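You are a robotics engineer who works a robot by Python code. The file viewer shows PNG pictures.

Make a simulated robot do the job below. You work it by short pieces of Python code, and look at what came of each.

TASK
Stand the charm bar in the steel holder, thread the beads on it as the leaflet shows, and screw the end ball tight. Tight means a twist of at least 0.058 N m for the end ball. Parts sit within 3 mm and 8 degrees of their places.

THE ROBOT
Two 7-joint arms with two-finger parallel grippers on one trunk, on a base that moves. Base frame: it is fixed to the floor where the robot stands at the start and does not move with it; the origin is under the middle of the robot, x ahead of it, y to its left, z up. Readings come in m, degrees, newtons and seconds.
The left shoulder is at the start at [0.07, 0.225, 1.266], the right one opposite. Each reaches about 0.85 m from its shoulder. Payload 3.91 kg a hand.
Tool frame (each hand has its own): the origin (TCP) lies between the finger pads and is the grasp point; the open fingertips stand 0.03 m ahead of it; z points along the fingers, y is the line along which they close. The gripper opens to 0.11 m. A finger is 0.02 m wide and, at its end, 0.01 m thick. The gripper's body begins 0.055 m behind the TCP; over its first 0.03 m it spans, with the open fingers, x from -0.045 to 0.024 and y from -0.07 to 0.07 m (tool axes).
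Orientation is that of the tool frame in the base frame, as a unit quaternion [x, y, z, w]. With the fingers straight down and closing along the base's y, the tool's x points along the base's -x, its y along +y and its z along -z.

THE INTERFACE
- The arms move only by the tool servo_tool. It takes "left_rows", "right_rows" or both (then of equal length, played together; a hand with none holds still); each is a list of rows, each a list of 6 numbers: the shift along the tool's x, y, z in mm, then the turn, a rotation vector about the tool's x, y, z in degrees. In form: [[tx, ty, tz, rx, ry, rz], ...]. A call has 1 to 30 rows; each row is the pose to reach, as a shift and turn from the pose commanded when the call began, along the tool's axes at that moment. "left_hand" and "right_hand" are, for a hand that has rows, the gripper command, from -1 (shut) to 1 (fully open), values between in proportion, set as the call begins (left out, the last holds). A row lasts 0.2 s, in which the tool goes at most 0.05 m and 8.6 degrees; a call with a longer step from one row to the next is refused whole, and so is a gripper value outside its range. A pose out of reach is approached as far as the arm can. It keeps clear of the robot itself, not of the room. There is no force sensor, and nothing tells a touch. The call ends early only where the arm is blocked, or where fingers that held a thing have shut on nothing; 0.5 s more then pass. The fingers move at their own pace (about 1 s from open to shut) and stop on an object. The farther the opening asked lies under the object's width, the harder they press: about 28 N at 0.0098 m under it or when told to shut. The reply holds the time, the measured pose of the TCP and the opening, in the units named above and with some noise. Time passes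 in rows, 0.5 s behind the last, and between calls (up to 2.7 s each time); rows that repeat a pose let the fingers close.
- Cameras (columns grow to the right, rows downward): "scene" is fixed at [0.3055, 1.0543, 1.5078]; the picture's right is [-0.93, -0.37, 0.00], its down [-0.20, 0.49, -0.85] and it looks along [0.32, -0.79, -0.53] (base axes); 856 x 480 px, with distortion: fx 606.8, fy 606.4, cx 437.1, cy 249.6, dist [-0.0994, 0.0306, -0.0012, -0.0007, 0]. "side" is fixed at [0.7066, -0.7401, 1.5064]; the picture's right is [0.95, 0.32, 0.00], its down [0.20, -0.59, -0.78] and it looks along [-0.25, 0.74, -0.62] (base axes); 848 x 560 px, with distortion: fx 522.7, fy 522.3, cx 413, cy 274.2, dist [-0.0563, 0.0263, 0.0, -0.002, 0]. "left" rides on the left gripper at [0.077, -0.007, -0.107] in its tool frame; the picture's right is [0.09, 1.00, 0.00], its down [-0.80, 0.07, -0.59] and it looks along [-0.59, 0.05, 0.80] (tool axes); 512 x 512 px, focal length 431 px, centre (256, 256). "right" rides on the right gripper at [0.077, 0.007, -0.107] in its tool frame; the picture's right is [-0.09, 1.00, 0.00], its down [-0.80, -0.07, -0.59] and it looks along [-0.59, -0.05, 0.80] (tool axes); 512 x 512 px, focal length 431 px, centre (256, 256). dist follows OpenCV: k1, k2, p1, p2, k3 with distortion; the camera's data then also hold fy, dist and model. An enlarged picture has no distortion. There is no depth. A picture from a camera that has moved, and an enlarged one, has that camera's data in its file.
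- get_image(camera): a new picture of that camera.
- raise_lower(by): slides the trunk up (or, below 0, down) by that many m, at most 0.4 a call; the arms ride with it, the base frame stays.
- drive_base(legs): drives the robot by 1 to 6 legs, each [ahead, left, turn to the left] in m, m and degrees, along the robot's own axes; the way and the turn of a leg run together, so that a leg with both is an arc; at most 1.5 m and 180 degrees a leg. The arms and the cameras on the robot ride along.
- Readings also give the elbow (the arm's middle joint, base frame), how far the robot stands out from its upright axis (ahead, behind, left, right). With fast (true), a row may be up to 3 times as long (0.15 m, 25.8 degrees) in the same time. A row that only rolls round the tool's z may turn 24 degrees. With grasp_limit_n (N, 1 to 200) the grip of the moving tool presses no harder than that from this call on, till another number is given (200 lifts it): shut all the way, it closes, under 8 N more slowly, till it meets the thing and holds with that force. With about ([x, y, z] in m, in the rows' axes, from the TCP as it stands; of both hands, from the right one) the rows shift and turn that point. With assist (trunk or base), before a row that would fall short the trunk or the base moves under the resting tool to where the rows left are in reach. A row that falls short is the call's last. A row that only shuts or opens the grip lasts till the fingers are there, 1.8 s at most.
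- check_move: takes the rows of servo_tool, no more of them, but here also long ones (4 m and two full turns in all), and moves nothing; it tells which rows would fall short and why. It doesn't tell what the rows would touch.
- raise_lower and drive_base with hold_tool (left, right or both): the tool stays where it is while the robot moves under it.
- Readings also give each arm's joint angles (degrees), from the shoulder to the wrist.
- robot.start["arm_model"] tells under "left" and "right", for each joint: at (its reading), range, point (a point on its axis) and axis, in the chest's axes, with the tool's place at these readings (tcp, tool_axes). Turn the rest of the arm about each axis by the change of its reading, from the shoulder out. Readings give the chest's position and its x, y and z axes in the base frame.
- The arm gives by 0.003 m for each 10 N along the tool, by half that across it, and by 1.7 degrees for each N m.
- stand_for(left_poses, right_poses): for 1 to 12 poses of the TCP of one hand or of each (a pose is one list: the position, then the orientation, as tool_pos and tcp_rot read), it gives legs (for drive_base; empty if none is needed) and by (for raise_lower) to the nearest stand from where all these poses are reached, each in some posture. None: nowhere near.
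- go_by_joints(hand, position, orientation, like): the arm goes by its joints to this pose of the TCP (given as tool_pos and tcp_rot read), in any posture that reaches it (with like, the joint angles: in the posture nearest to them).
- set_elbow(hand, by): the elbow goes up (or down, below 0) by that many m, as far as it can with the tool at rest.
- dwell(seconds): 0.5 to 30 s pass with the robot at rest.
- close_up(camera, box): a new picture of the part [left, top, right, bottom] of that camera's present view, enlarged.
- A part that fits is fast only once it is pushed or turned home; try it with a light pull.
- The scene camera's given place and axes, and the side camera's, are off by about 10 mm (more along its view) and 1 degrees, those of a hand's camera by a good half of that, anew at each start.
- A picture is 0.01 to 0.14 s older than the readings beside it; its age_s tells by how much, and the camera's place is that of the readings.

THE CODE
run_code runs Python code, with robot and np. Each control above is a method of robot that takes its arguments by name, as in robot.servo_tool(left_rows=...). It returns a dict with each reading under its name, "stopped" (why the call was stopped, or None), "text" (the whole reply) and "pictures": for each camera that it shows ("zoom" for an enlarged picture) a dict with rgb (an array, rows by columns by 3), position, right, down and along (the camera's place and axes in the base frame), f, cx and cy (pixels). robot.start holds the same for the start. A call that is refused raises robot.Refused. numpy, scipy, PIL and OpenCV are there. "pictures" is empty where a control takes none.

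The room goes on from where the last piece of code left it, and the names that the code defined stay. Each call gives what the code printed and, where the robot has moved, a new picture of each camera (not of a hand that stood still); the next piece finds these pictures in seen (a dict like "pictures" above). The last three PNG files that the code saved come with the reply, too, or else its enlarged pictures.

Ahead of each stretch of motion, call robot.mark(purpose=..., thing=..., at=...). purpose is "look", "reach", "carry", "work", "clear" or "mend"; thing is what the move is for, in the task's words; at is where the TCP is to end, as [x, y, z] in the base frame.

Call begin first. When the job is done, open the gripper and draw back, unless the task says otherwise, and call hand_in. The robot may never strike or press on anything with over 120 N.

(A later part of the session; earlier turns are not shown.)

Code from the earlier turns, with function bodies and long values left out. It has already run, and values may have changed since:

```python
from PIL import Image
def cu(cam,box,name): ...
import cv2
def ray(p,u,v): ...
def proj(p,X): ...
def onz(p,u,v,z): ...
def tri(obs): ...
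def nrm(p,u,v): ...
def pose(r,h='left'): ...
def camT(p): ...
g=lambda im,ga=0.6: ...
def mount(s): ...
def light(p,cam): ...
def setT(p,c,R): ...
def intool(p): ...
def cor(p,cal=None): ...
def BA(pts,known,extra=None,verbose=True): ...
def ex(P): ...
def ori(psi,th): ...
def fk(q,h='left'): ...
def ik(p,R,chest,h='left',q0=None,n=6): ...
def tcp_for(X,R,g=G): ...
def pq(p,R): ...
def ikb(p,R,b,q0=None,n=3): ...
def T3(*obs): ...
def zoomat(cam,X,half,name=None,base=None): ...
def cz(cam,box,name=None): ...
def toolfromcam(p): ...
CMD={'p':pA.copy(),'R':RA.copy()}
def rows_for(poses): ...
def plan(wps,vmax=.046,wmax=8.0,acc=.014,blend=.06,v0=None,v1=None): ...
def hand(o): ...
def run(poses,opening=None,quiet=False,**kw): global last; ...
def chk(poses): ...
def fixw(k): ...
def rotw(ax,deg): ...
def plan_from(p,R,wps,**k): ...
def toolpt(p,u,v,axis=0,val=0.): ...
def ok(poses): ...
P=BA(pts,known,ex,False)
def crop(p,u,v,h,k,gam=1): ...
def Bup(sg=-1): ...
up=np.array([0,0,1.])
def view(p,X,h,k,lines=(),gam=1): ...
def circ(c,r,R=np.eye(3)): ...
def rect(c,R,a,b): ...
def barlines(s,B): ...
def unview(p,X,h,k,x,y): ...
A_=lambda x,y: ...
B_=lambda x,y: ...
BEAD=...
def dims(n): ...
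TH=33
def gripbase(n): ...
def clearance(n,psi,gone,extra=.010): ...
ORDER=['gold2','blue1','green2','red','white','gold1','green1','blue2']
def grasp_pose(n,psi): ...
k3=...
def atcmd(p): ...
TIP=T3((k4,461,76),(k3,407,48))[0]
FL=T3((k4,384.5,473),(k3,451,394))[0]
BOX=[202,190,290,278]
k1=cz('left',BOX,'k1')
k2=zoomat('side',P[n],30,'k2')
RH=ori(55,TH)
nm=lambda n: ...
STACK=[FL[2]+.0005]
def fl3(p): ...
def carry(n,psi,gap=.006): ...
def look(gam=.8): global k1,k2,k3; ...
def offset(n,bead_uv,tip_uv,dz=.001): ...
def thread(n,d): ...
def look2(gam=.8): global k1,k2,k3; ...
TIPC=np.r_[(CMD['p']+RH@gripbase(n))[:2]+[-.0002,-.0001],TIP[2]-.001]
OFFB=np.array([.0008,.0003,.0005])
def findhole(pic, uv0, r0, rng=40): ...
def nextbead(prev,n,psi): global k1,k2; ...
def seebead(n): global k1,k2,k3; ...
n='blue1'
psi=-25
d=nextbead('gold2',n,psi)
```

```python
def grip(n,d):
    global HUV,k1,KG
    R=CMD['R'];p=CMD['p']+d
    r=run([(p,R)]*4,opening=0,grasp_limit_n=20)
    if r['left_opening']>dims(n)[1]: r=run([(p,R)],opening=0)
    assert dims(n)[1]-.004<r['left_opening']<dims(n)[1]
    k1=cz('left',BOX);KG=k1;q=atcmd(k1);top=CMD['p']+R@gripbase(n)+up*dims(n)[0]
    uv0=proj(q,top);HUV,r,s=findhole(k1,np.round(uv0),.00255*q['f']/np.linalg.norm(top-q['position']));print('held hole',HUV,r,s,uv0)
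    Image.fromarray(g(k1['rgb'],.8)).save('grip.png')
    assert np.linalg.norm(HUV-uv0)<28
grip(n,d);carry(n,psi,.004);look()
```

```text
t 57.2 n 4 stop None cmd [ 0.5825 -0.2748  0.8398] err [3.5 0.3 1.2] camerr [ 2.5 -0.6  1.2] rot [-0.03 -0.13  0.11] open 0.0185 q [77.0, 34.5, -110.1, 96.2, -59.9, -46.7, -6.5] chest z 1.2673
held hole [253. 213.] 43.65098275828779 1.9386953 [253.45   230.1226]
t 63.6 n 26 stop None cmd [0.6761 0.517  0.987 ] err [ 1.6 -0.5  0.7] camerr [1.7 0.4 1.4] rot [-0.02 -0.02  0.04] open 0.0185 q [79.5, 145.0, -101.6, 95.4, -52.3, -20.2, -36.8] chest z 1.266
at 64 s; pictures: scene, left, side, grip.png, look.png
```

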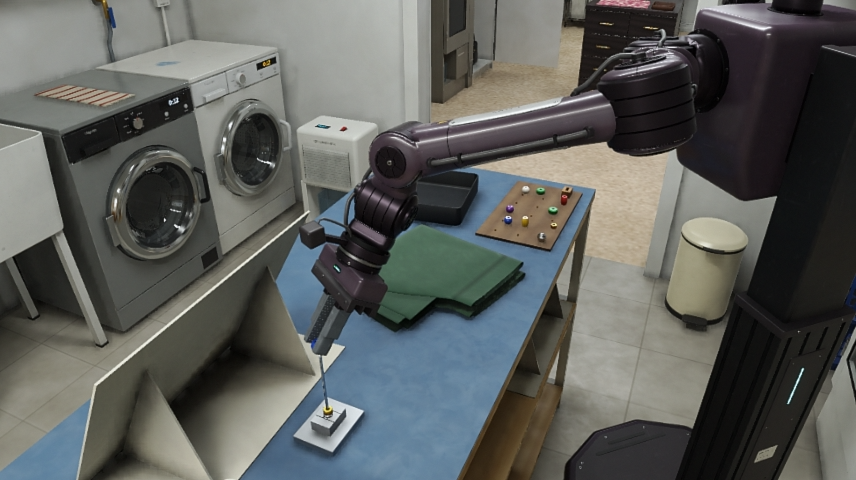

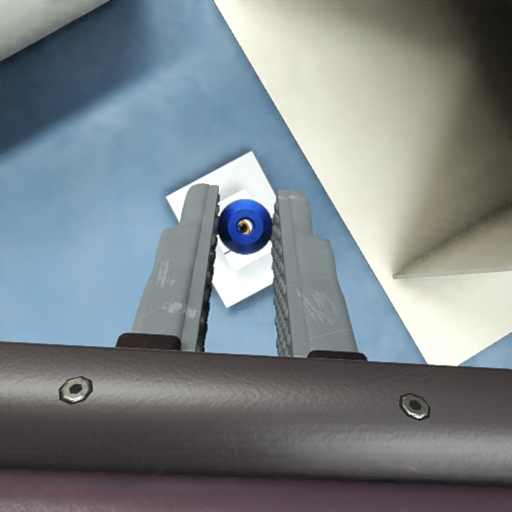

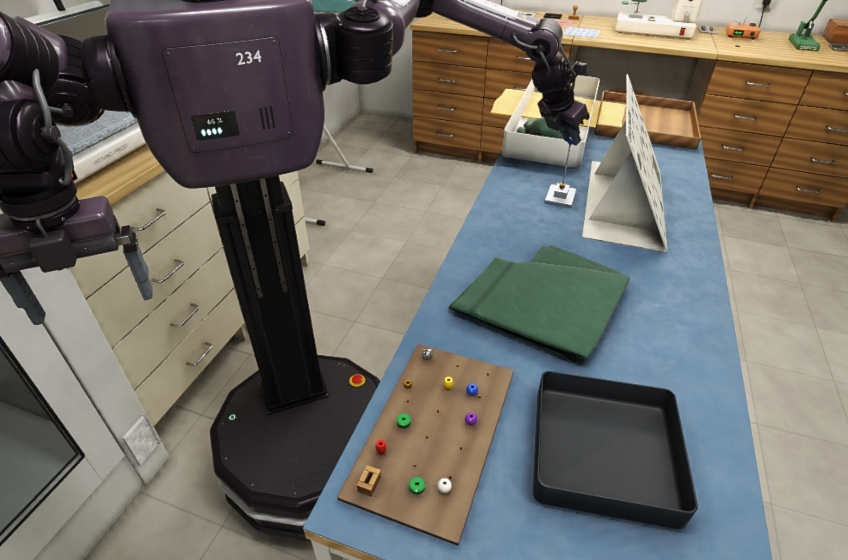

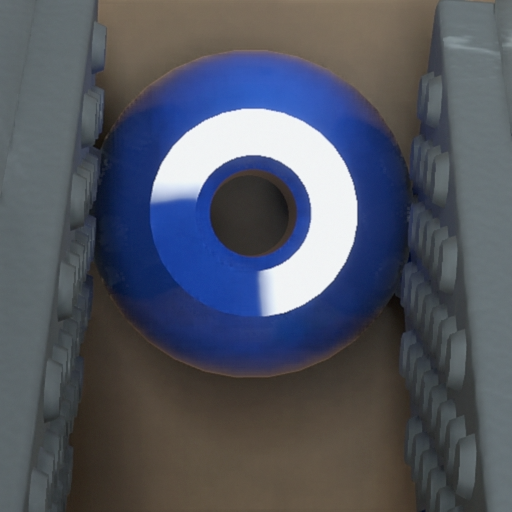

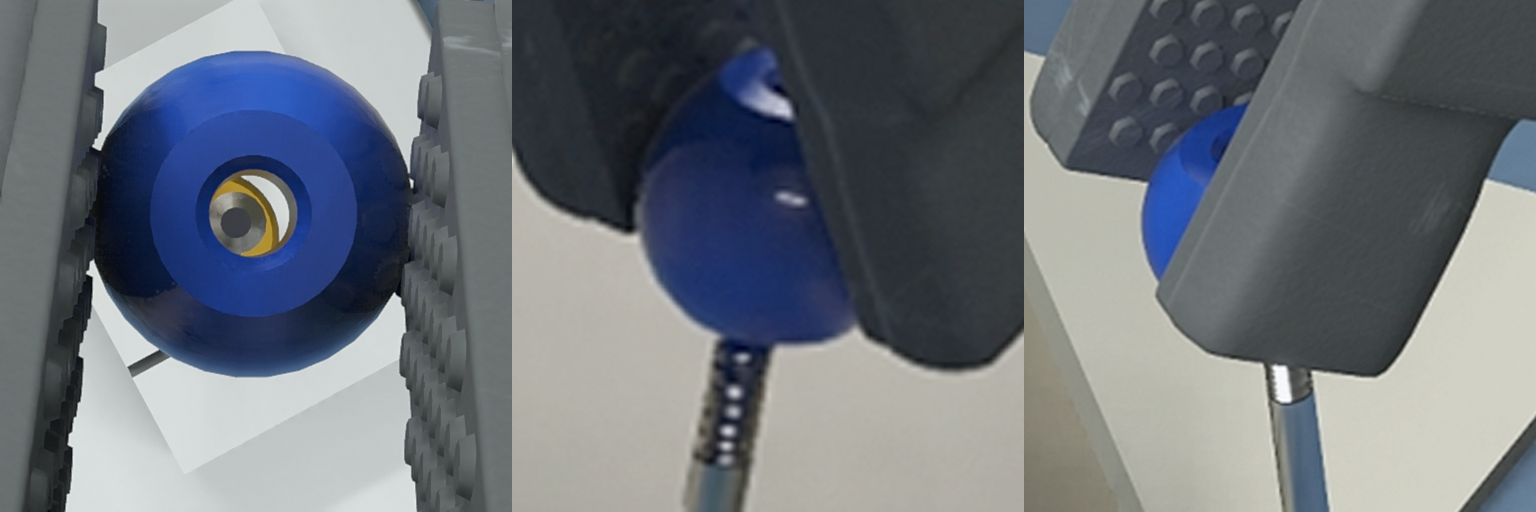

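```python
d=offset(n,HUV,(236,222),.0015);thread(n,d*.8);look2()
```

```text
bead [0.6822 0.526  0.9702] tip [0.6816 0.526  0.9497] d [-0.6311 -0.0015  0.    ]
t 66.5 n 12 stop None cmd [0.6755 0.517  0.8736] err [ 3.  -0.1  0.7] camerr [ 2.5 -1.  -0.2] rot [ 0.02 -0.06  0.07] open 0.0185 q [74.8, 131.0, -125.0, 87.7, -28.7, -18.1, -27.6] chest z 1.2666
at 66 s; pictures: scene, left, side, look.png
```

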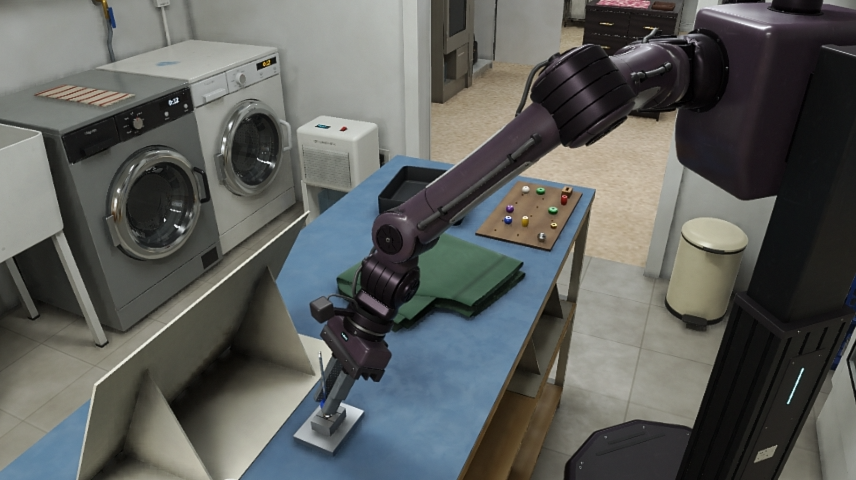

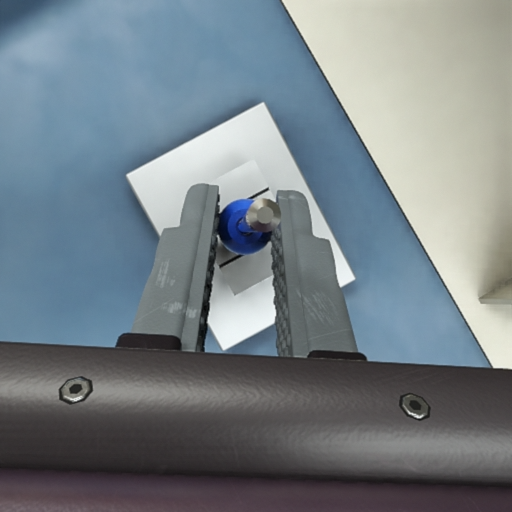

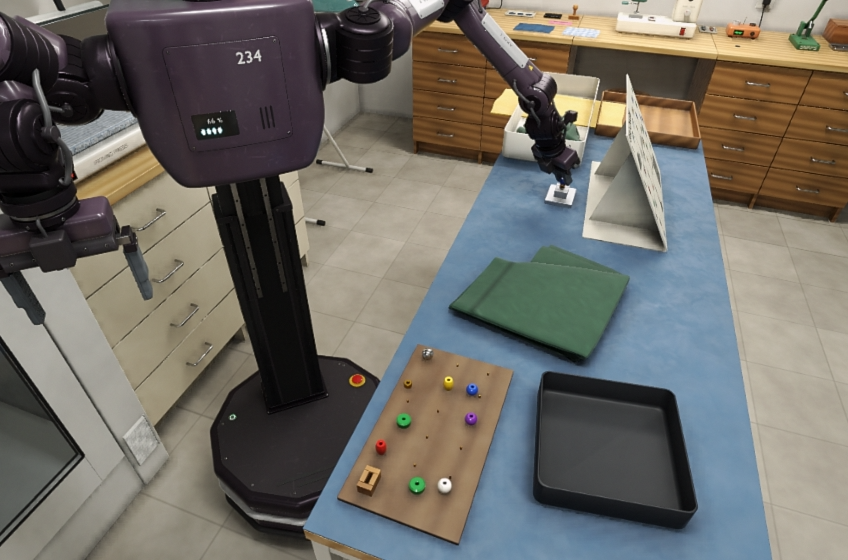

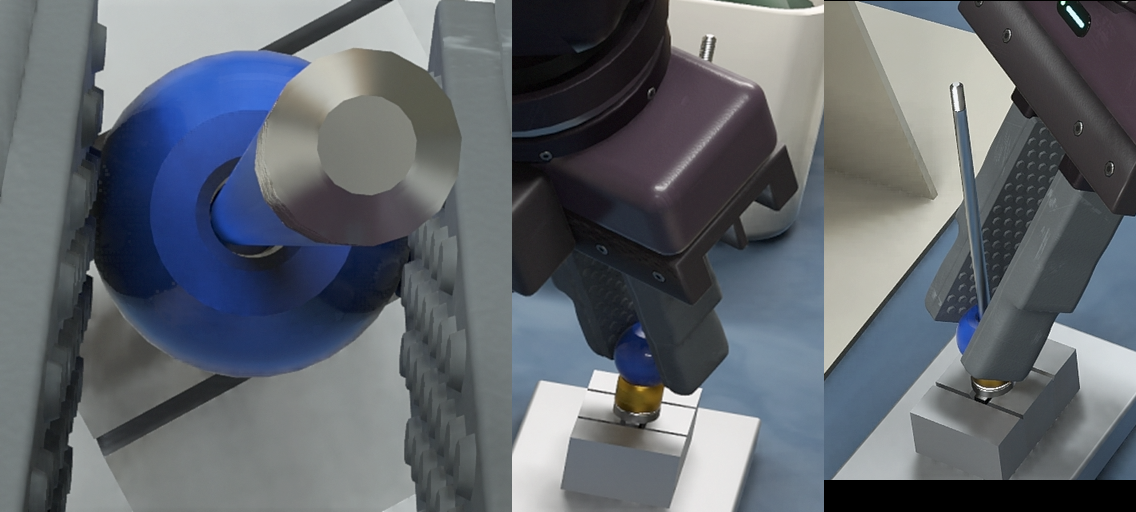

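```python
def placed(n):
    STACK.append(STACK[-1]+dims(n)[0])
placed(n);TIPC=np.array([.6812,.5260,.9502]);OFFB=np.array([.0015,-.0005,.0005])
print(clearance('green2',-18,ORDER[:2]))
n='green2';psi=-18;d=nextbead('blue1',n,psi)
```

```text
(7.2, 'white')
t 67.2 n 1 stop None cmd [0.6755 0.517  0.8736] err [2.9 0.4 0.8] camerr [ 2.4 -0.5 -0.1] rot [0.03 0.02 0.07] open 0.0335 q [74.8, 131.0, -125.0, 87.6, -28.8, -18.0, -27.6] chest z 1.2666
t 73.7 n 28 stop None cmd [ 0.5692 -0.3728  0.8396] err [ 3.  -1.2  0.2] camerr [ 2.  -1.1  0.5] rot [0.27 0.13 0.12] open 0.0335 q [83.8, 9.3, -120.2, 71.7, -62.9, -29.3, 8.1] chest z 1.2647
hole [249. 218.] 42.61087540391827 1.6244848 expected [251.6279 230.516 ] d [ 0.7534 -0.0284  0.    ] tool [ 0.6083 -0.2058  0.395 ]
at 74 s; pictures: scene, left, side, look.png
```

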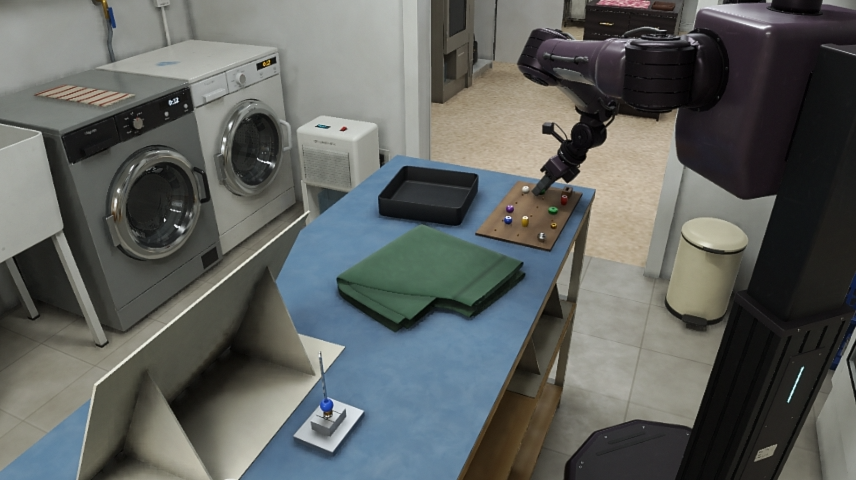

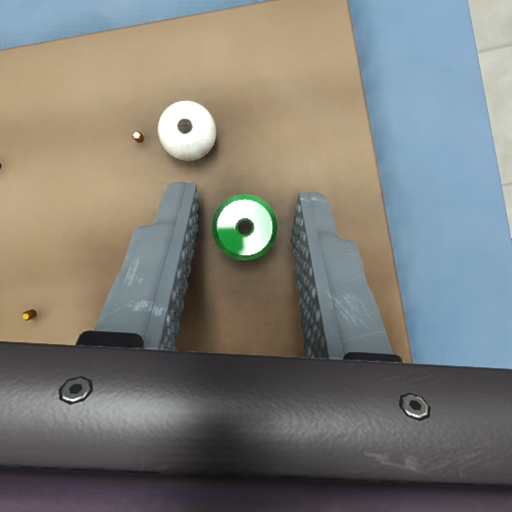

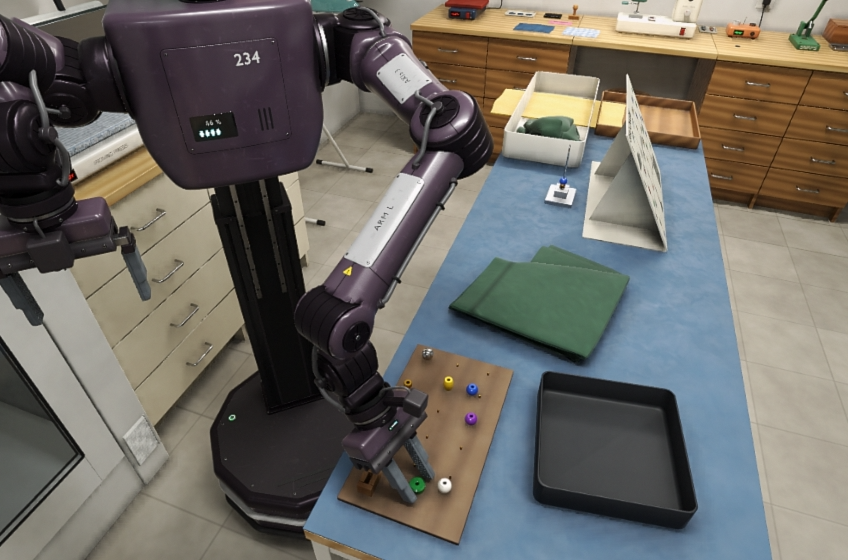

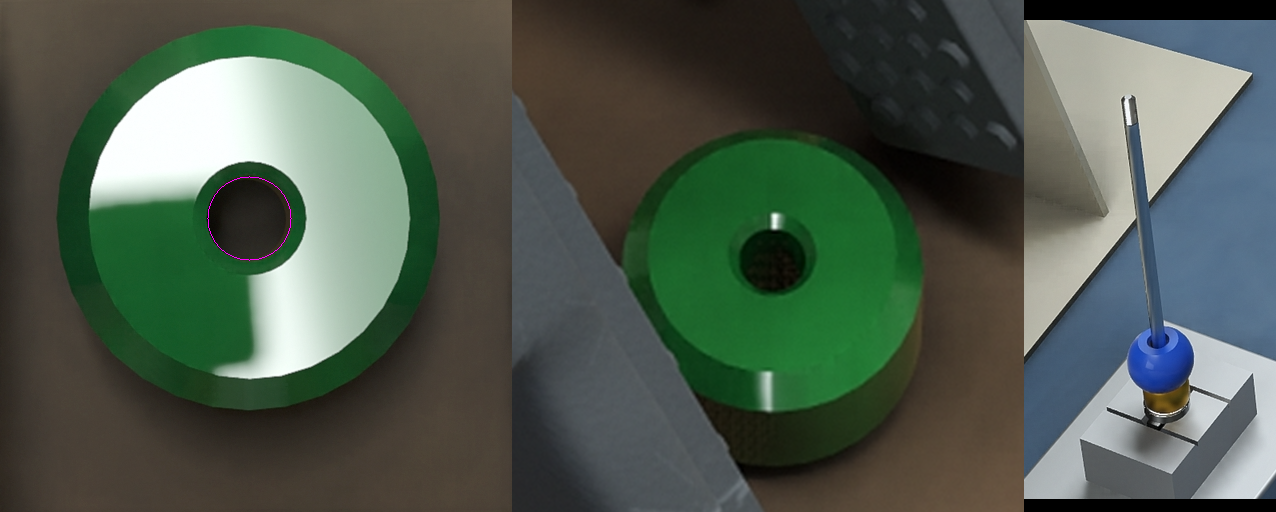

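```python
def grip(n,d=None):
    global HUV,k1,KG,INH
    R=CMD['R'];p=CMD['p']+(0 if d is None else d)
    r=run([(p,R)]*(1 if d is None else 4),opening=0,grasp_limit_n=20)
    if r['left_opening']>dims(n)[1]: r=run([(p,R)],opening=0)
    assert dims(n)[1]-.004<r['left_opening']<dims(n)[1]
    k1=cz('left',BOX);KG=k1;q=atcmd(k1);top=CMD['p']+R@gripbase(n)+up*dims(n)[0]
    uv0=proj(q,top);HUV,r,s=findhole(k1,np.round(uv0),.00255*q['f']/np.linalg.norm(top-q['position']));print('held hole',HUV,r,s,uv0)
    INH=R.T@(onz(q,*HUV,top[2])-top)
    if np.linalg.norm(HUV-uv0)>30: Image.fromarray(g(k1['rgb'],.8)).save('grip.png');raise Exception('bead off')
def carry(n,psi,gap=.004):
    p0=CMD['p'].copy();R0=CMD['R'];ph=TIPC+up*gap-RH@(gripbase(n)+INH)
    pl=plan([(p0+up*.055,R0),([.70,.12,.975],ori((psi+55)/2,TH)),(ph+up*.022,RH),(ph,RH)],blend=[.027,.2,.02],v0=.008,v1=.008,vmax=.045)
    robot.mark(purpose='carry',thing=nm(n),at=fl3(np.r_[TIPC[:2],STACK[-1]]-RH@gripbase(n)))
    assert ok(pl)
    run(pl)
grip(n);carry(n,psi);look()
```

```text
t 74.7 n 1 stop None cmd [ 0.5692 -0.3728  0.8396] err [ 3.2 -0.9  0.4] camerr [ 2.5 -0.   0.2] rot [ 0.11 -0.15  0.03] open 0.0222 q [83.8, 9.3, -120.3, 71.9, -62.8, -29.7, 8.3] chest z 1.2647
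held hole [255. 219.] 45.61087540391827 1.5291047 [251.6279 230.516 ]
t 82.4 n 28 stop None cmd [0.675  0.5174 0.9868] err [1.4 1.4 0.4] camerr [-0.9  0.2  0.3] rot [0.17 0.13 0.03] open 0.0222 q [80.8, 145.6, -101.3, 95.4, -53.3, -21.0, -37.8] chest z 1.2649
at 82 s; pictures: scene, left, side, look.png
```

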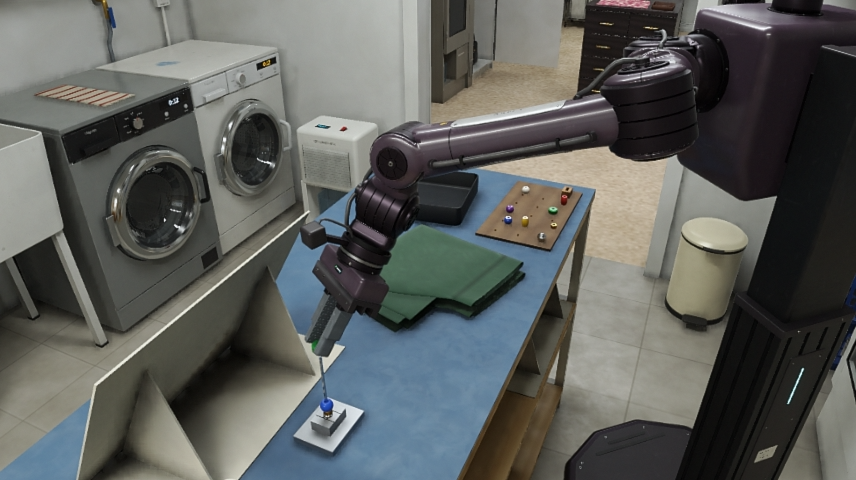

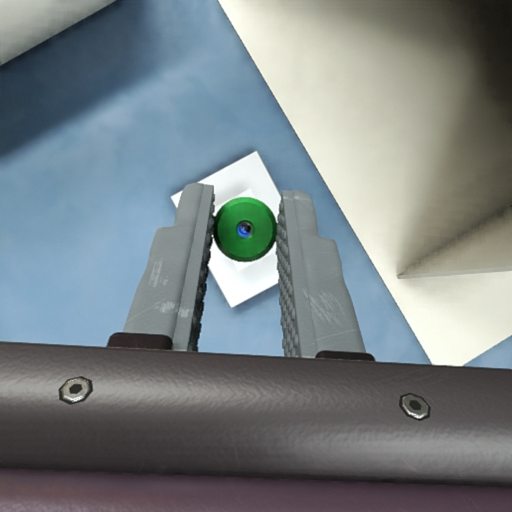

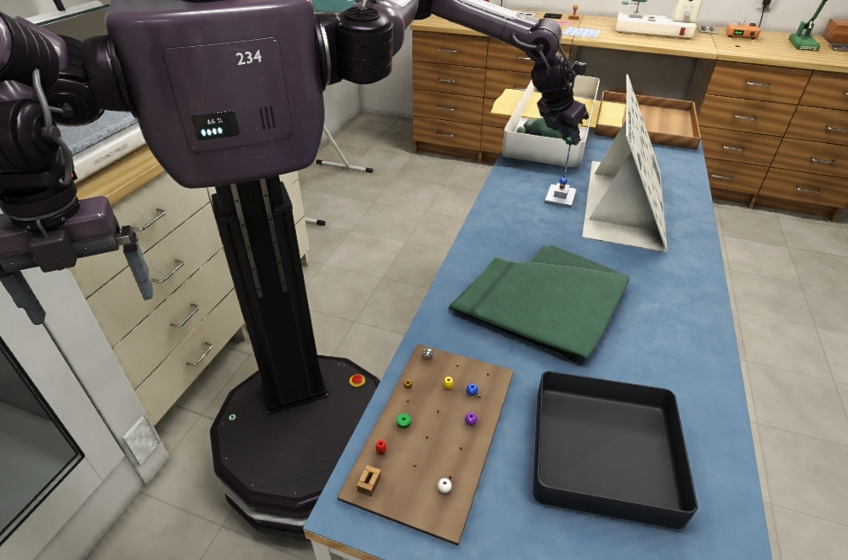

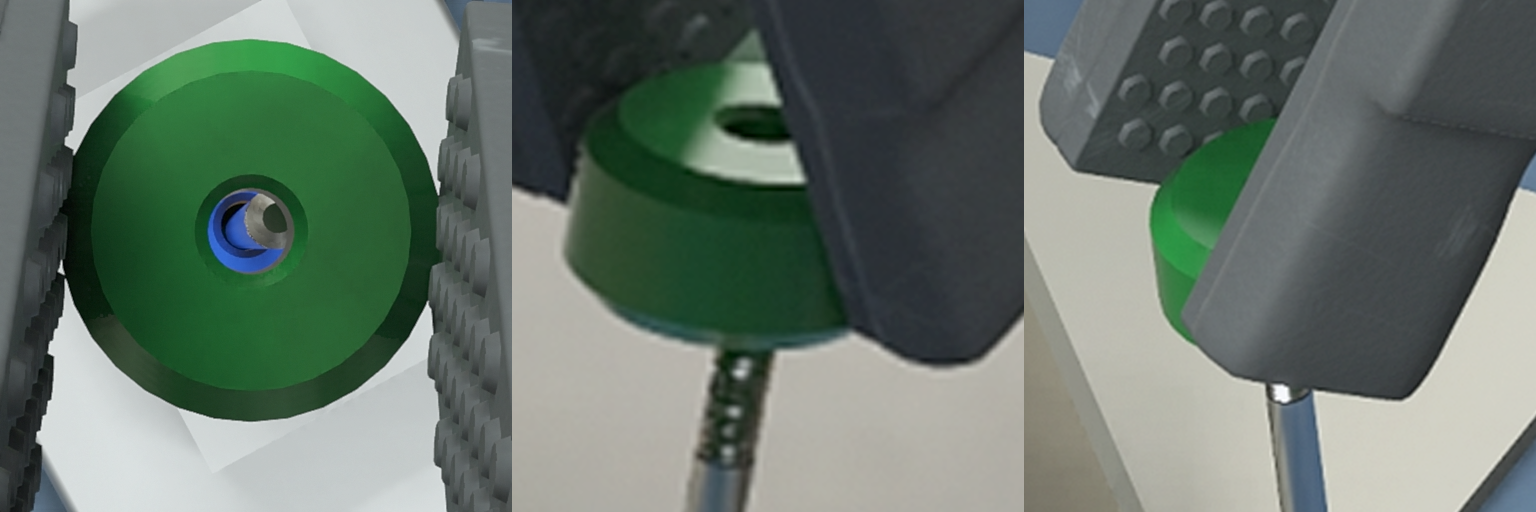

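```python
def thread(n,d):
    p0=CMD['p'].copy();zb=(p0+RH@gripbase(n))[2];D_=zb-STACK[-1]
    ent=zb-TIP[2]+.008
    zs=[];z=0;v=.003
    if np.linalg.norm(d)>.0012: z=.0012;zs=[z]
    while z<D_-1e-9:
        v=.004 if z<ent else min(v+.005,.02)
        v=min(v,max(.003,np.sqrt(2*.004*(D_-z))-.002));z=min(z+v,D_);zs.append(z)
    pl=[(p0+d-up*z,RH) for z in zs]
    robot.mark(purpose='carry',thing=nm(n),at=fl3(pl[-1][0]))
    assert ok(pl);run(pl)
d=offset(n,(251,231),(276,218),.0005);thread(n,d*.85);look2()
Image.fromarray(g(KG['rgb'],.8)).save('grip.png')
```

```text
bead [0.6806 0.5255 0.9662] tip [0.6829 0.5253 0.9507] d [ 2.2459 -0.2551  0.    ]
t 84.9 n 12 stop None cmd [0.6769 0.5172 0.8894] err [1.1 0.  0.9] camerr [ 0.8 -1.  -0. ] rot [0.24 0.14 0.03] open 0.0222 q [74.6, 133.2, -121.6, 89.3, -31.6, -18.5, -28.9] chest z 1.267
at 85 s; pictures: scene, left, side, look.png, grip.png
```

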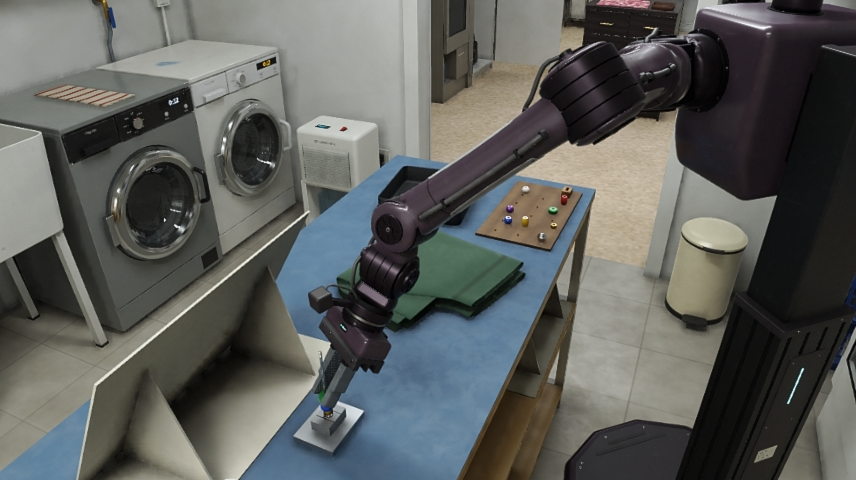

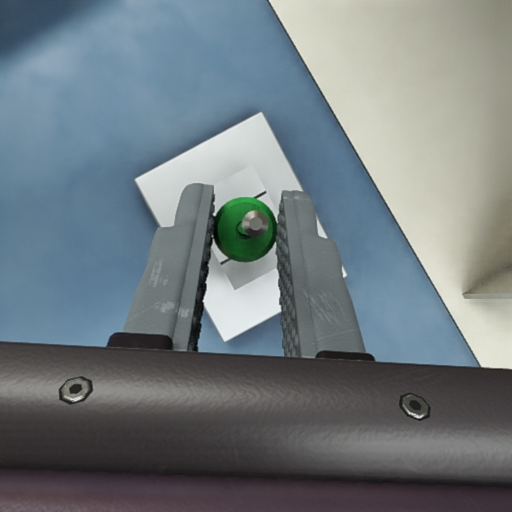

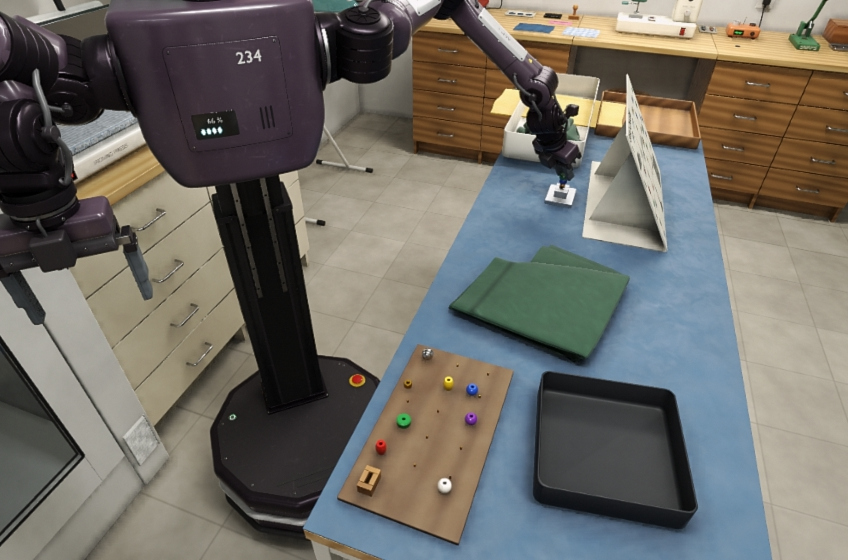

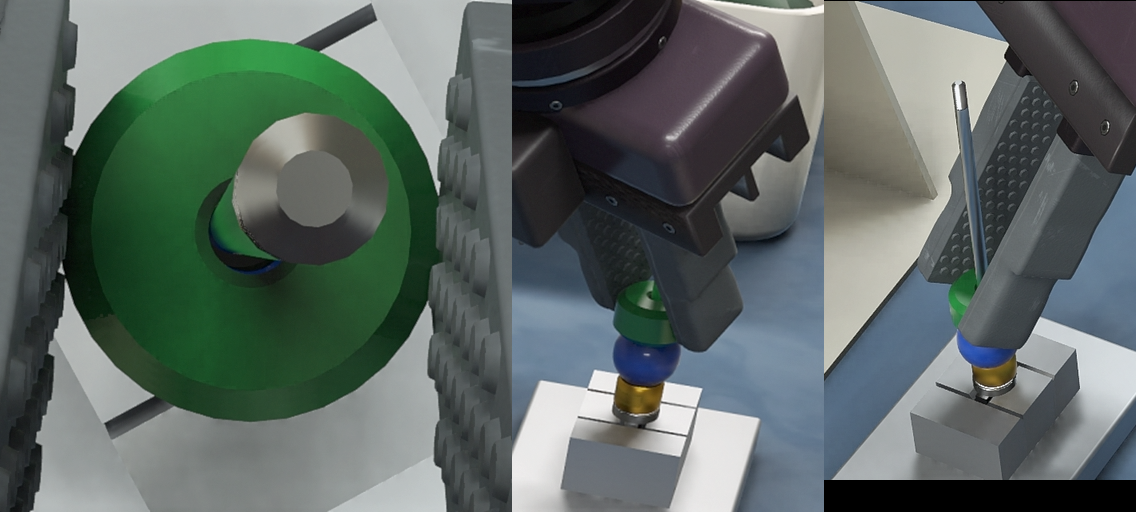

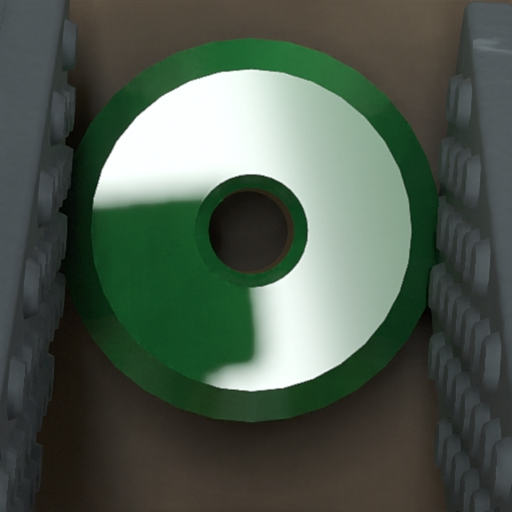

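```python
def findhole(pic,uv0,r0,rng=40):
    im=cv2.GaussianBlur(np.sqrt(pic['rgb'].astype(np.float32)),(0,0),1.2);t=np.linspace(0,2*np.pi,72,endpoint=False)
    def sc(u,v,r):
        f=lambda rr:cv2.remap(im,(u[:,None]+rr*np.cos(t)).astype(np.float32),(v[:,None]+rr*np.sin(t)).astype(np.float32),cv2.INTER_LINEAR)
        return np.sqrt(np.linalg.norm(f(r+1.5)-f(r-1.5),axis=2)).mean(1)
    U,V=[x.ravel() for x in np.meshgrid(uv0[0]+np.arange(-rng,rng+1),uv0[1]+np.arange(-rng,rng+1))]
    best=max(((s.max(),U[s.argmax()],V[s.argmax()],r) for r in np.arange(r0*.94,r0*1.03,.7) for s in[sc(U,V,r)+sc(U,V,r*1.345)]))
    return np.array(best[1:3]),best[3],best[0]
print(findhole(KG,(251,230),42.6))
placed(n);TIPC=np.array([.6822,.5256,.9502])
print(clearance('red',-65,ORDER[:3],.014))
n='red';psi=-65;d=nextbead('green2',n,psi)
```

```text
(array([251, 231]), np.float64(42.144000000000005), np.float32(4.0338893))
(13.2, 'block')
t 85.9 n 1 stop None cmd [0.6769 0.5172 0.8894] err [ 1.3 -0.3  1. ] camerr [ 1.2 -0.2  0.5] rot [0.02 0.13 0.  ] open 0.0317 q [74.6, 133.2, -121.5, 89.2, -31.7, -18.2, -28.9] chest z 1.2669
t 92.0 n 27 stop None cmd [ 0.5051 -0.3285  0.8398] err [ 1.5 -2.7  1. ] camerr [ 1.5 -2.1  0.1] rot [0.15 0.19 0.31] open 0.0317 q [62.9, 40.0, -95.6, 101.0, -37.2, -43.2, -66.3] chest z 1.2643
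hole [240. 245.] 45.43116655125927 4.174553 expected [256.5302 229.4576] d [0.3831 1.1924 0.    ] tool [-0.7705 -0.8512 -0.5004]
at 92 s; pictures: scene, left, side, look.png
```

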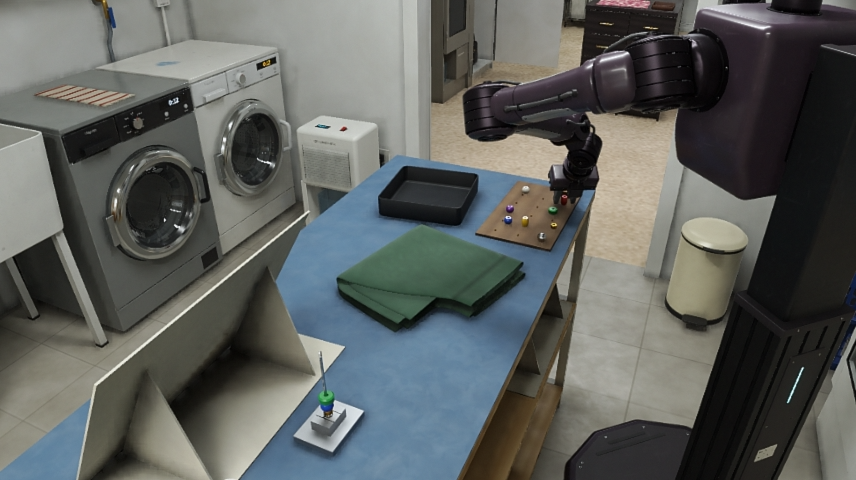

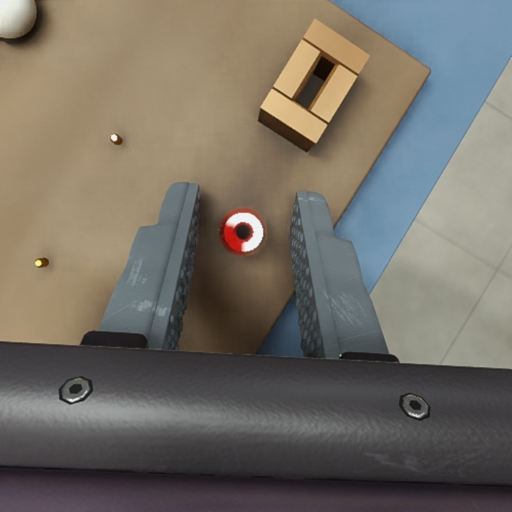

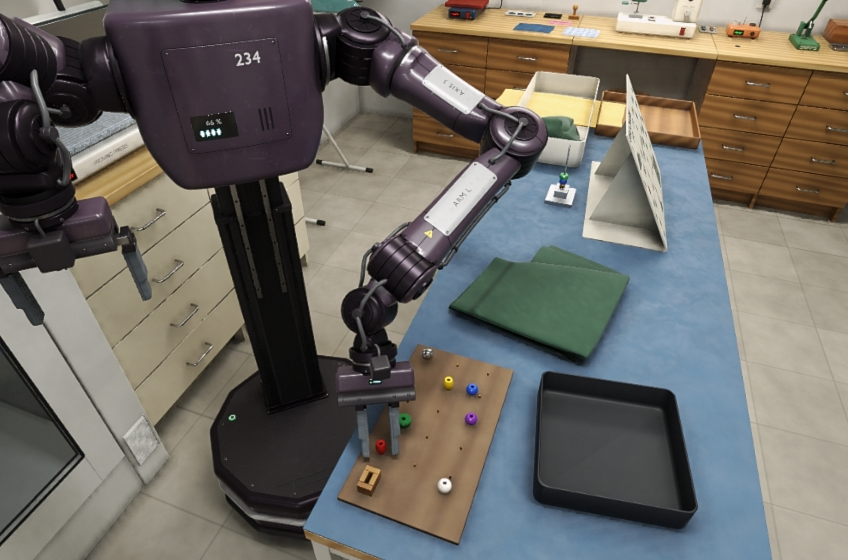

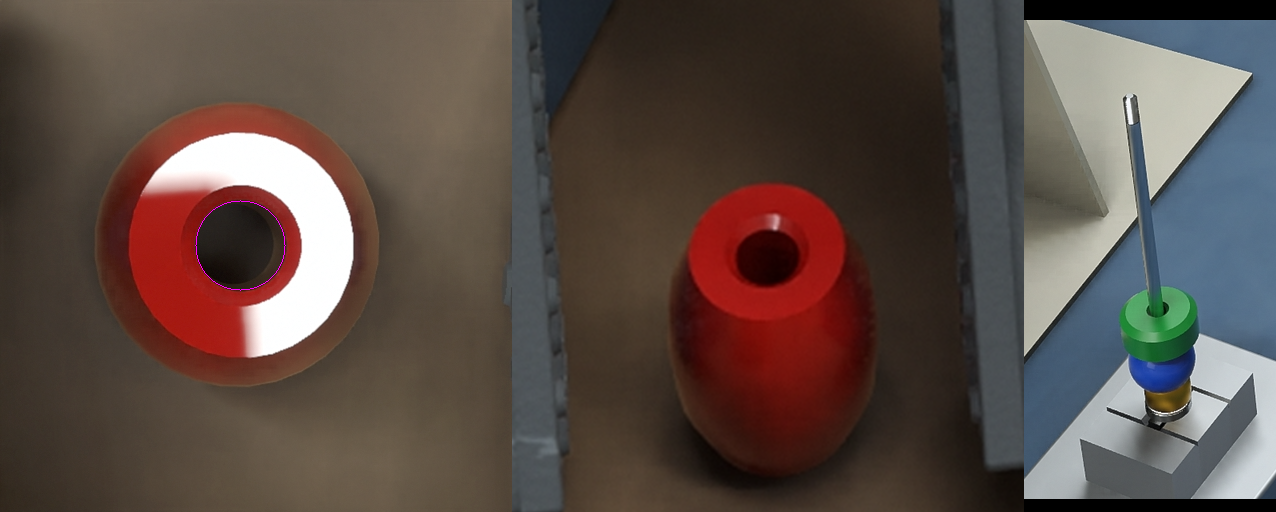

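```python
BEAD['red']=(.022,.017)
grip(n,d*.7);carry(n,psi);look()
```

```text
t 94.0 n 4 stop None cmd [ 0.5054 -0.3276  0.8398] err [ 3.3  0.  -0. ] camerr [ 2.9 -0.6 -0.2] rot [-0.12  0.09  0.19] open 0.015 q [62.9, 40.6, -95.9, 101.4, -36.3, -43.2, -66.8] chest z 1.2643
held hole [256. 228.] 45.43116655125927 4.242625 [256.5302 229.4576]
t 100.6 n 27 stop None cmd [0.6765 0.5174 0.987 ] err [ 1.7 -0.6 -0.4] camerr [0.4 0.2 0.2] rot [ 0.36  0.23 -0.  ] open 0.0151 q [64.3, 141.7, -104.1, 96.8, -42.4, -13.4, -27.5] chest z 1.2651
at 101 s; pictures: scene, left, side, look.png
```

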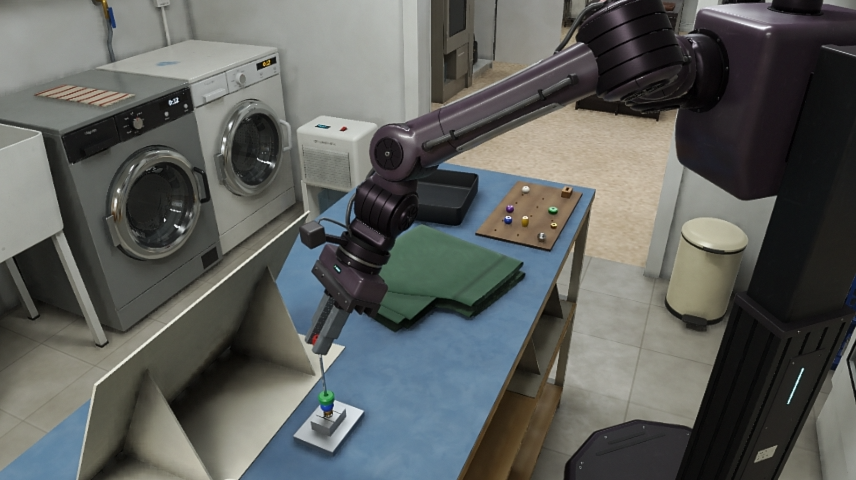

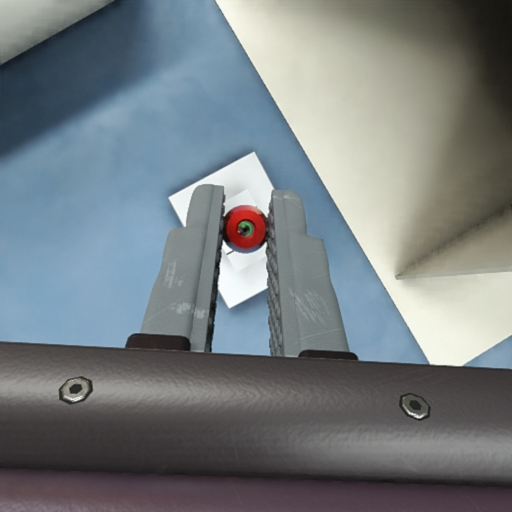

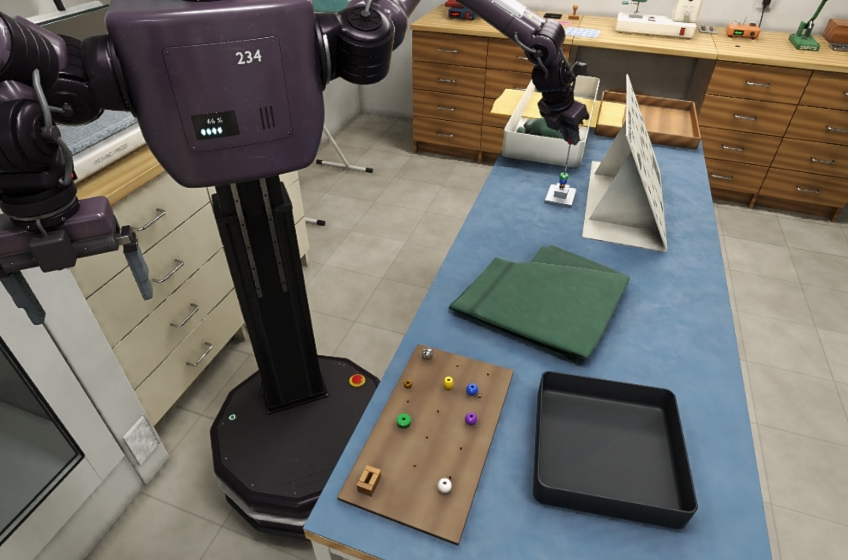

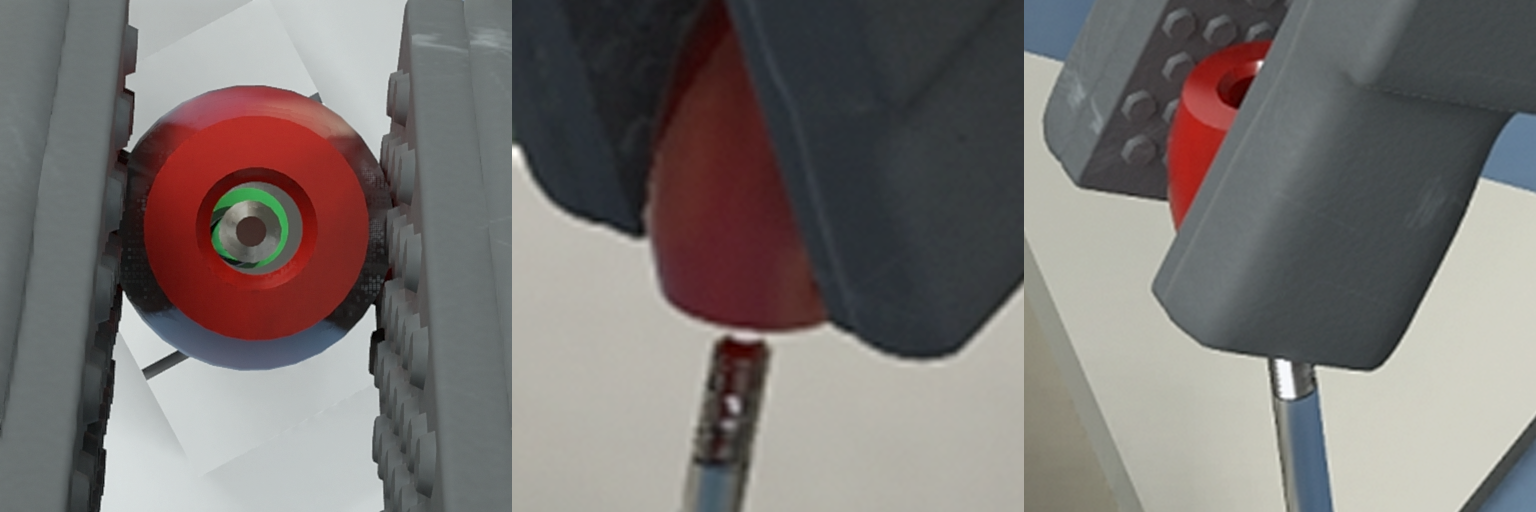

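```python
d=offset(n,HUV,(250.5,231.5),.0005);thread(n,d*.7);look2()
```

```text
bead [0.6822 0.5256 0.9762] tip [0.6825 0.5254 0.9507] d [ 0.3069 -0.2437  0.    ]
t 103.1 n 10 stop None cmd [0.6767 0.5172 0.9016] err [ 2.9 -1.3  0.8] camerr [ 2.5 -1.2  0.7] rot [-0.19 -0.01  0.04] open 0.0151 q [73.1, 134.2, -119.1, 90.3, -32.9, -17.6, -28.7] chest z 1.2653
at 103 s; pictures: scene, left, side, look.png
```

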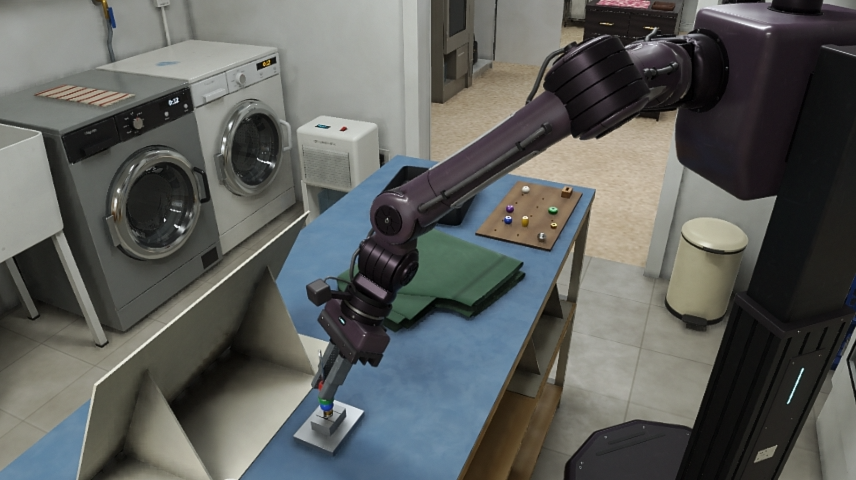

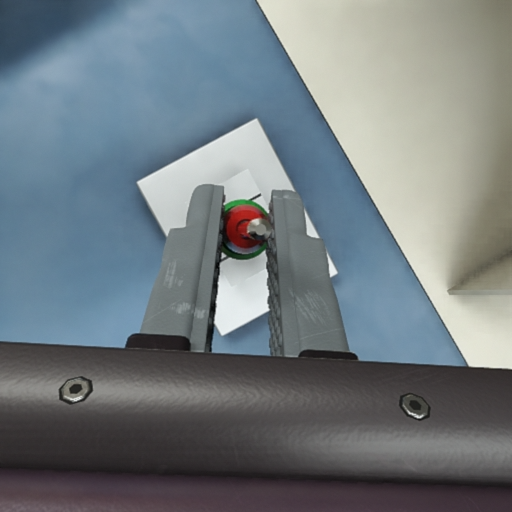

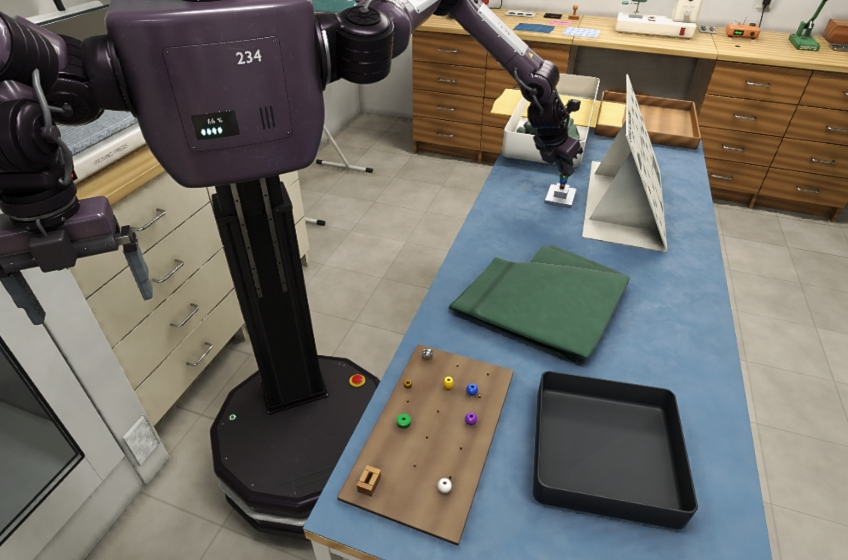

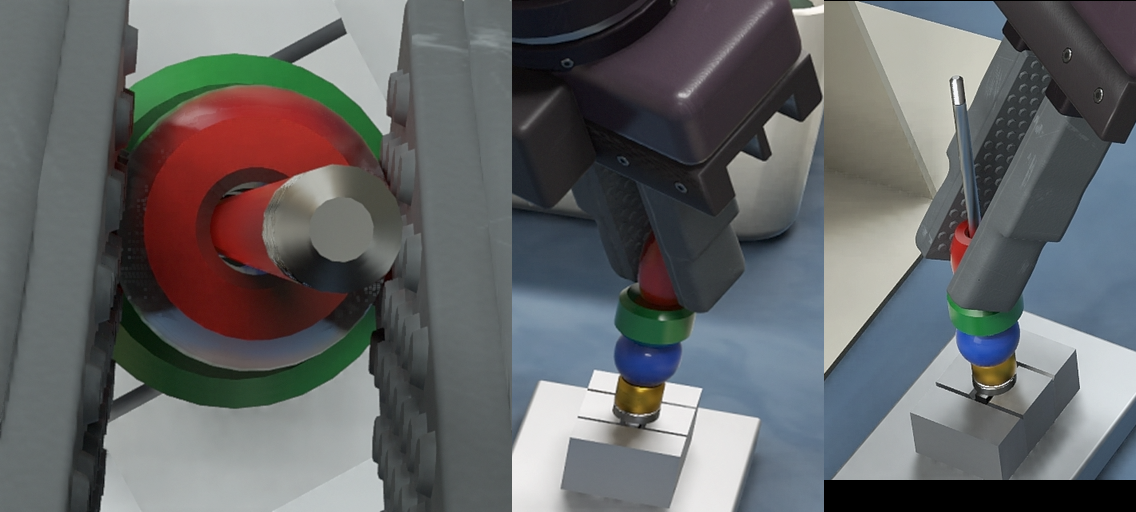

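```python
placed(n);TIPC=np.array([.6820,.5256,.9502]);OFFB=np.array([.0016,-.0008,.0003])
n='white';psi=-62;d=nextbead('red',n,psi)
```

```text
t 103.9 n 1 stop None cmd [0.6767 0.5172 0.9016] err [ 1.3 -0.8 -0. ] camerr [-0.  -0.1 -0.1] rot [-0.24  0.18  0.  ] open 0.0298 q [73.0, 134.3, -119.1, 90.4, -32.9, -17.5, -28.8] chest z 1.2654
t 110.4 n 27 stop None cmd [ 0.611  -0.3557  0.84  ] err [ 1.7 -0.2  0.9] camerr [ 0.5 -0.3  0.2] rot [ 0.22 -0.07  0.3 ] open 0.0298 q [63.2, 40.3, -89.9, 85.5, -36.8, -31.9, -74.9] chest z 1.2652
hole [234. 208.] 43.63469977477231 4.565299 expected [253.45   230.1226] d [ 1.621 -0.484  0.   ] tool [ 0.9966 -1.204   0.6472]
at 110 s; pictures: scene, left, side, look.png
```

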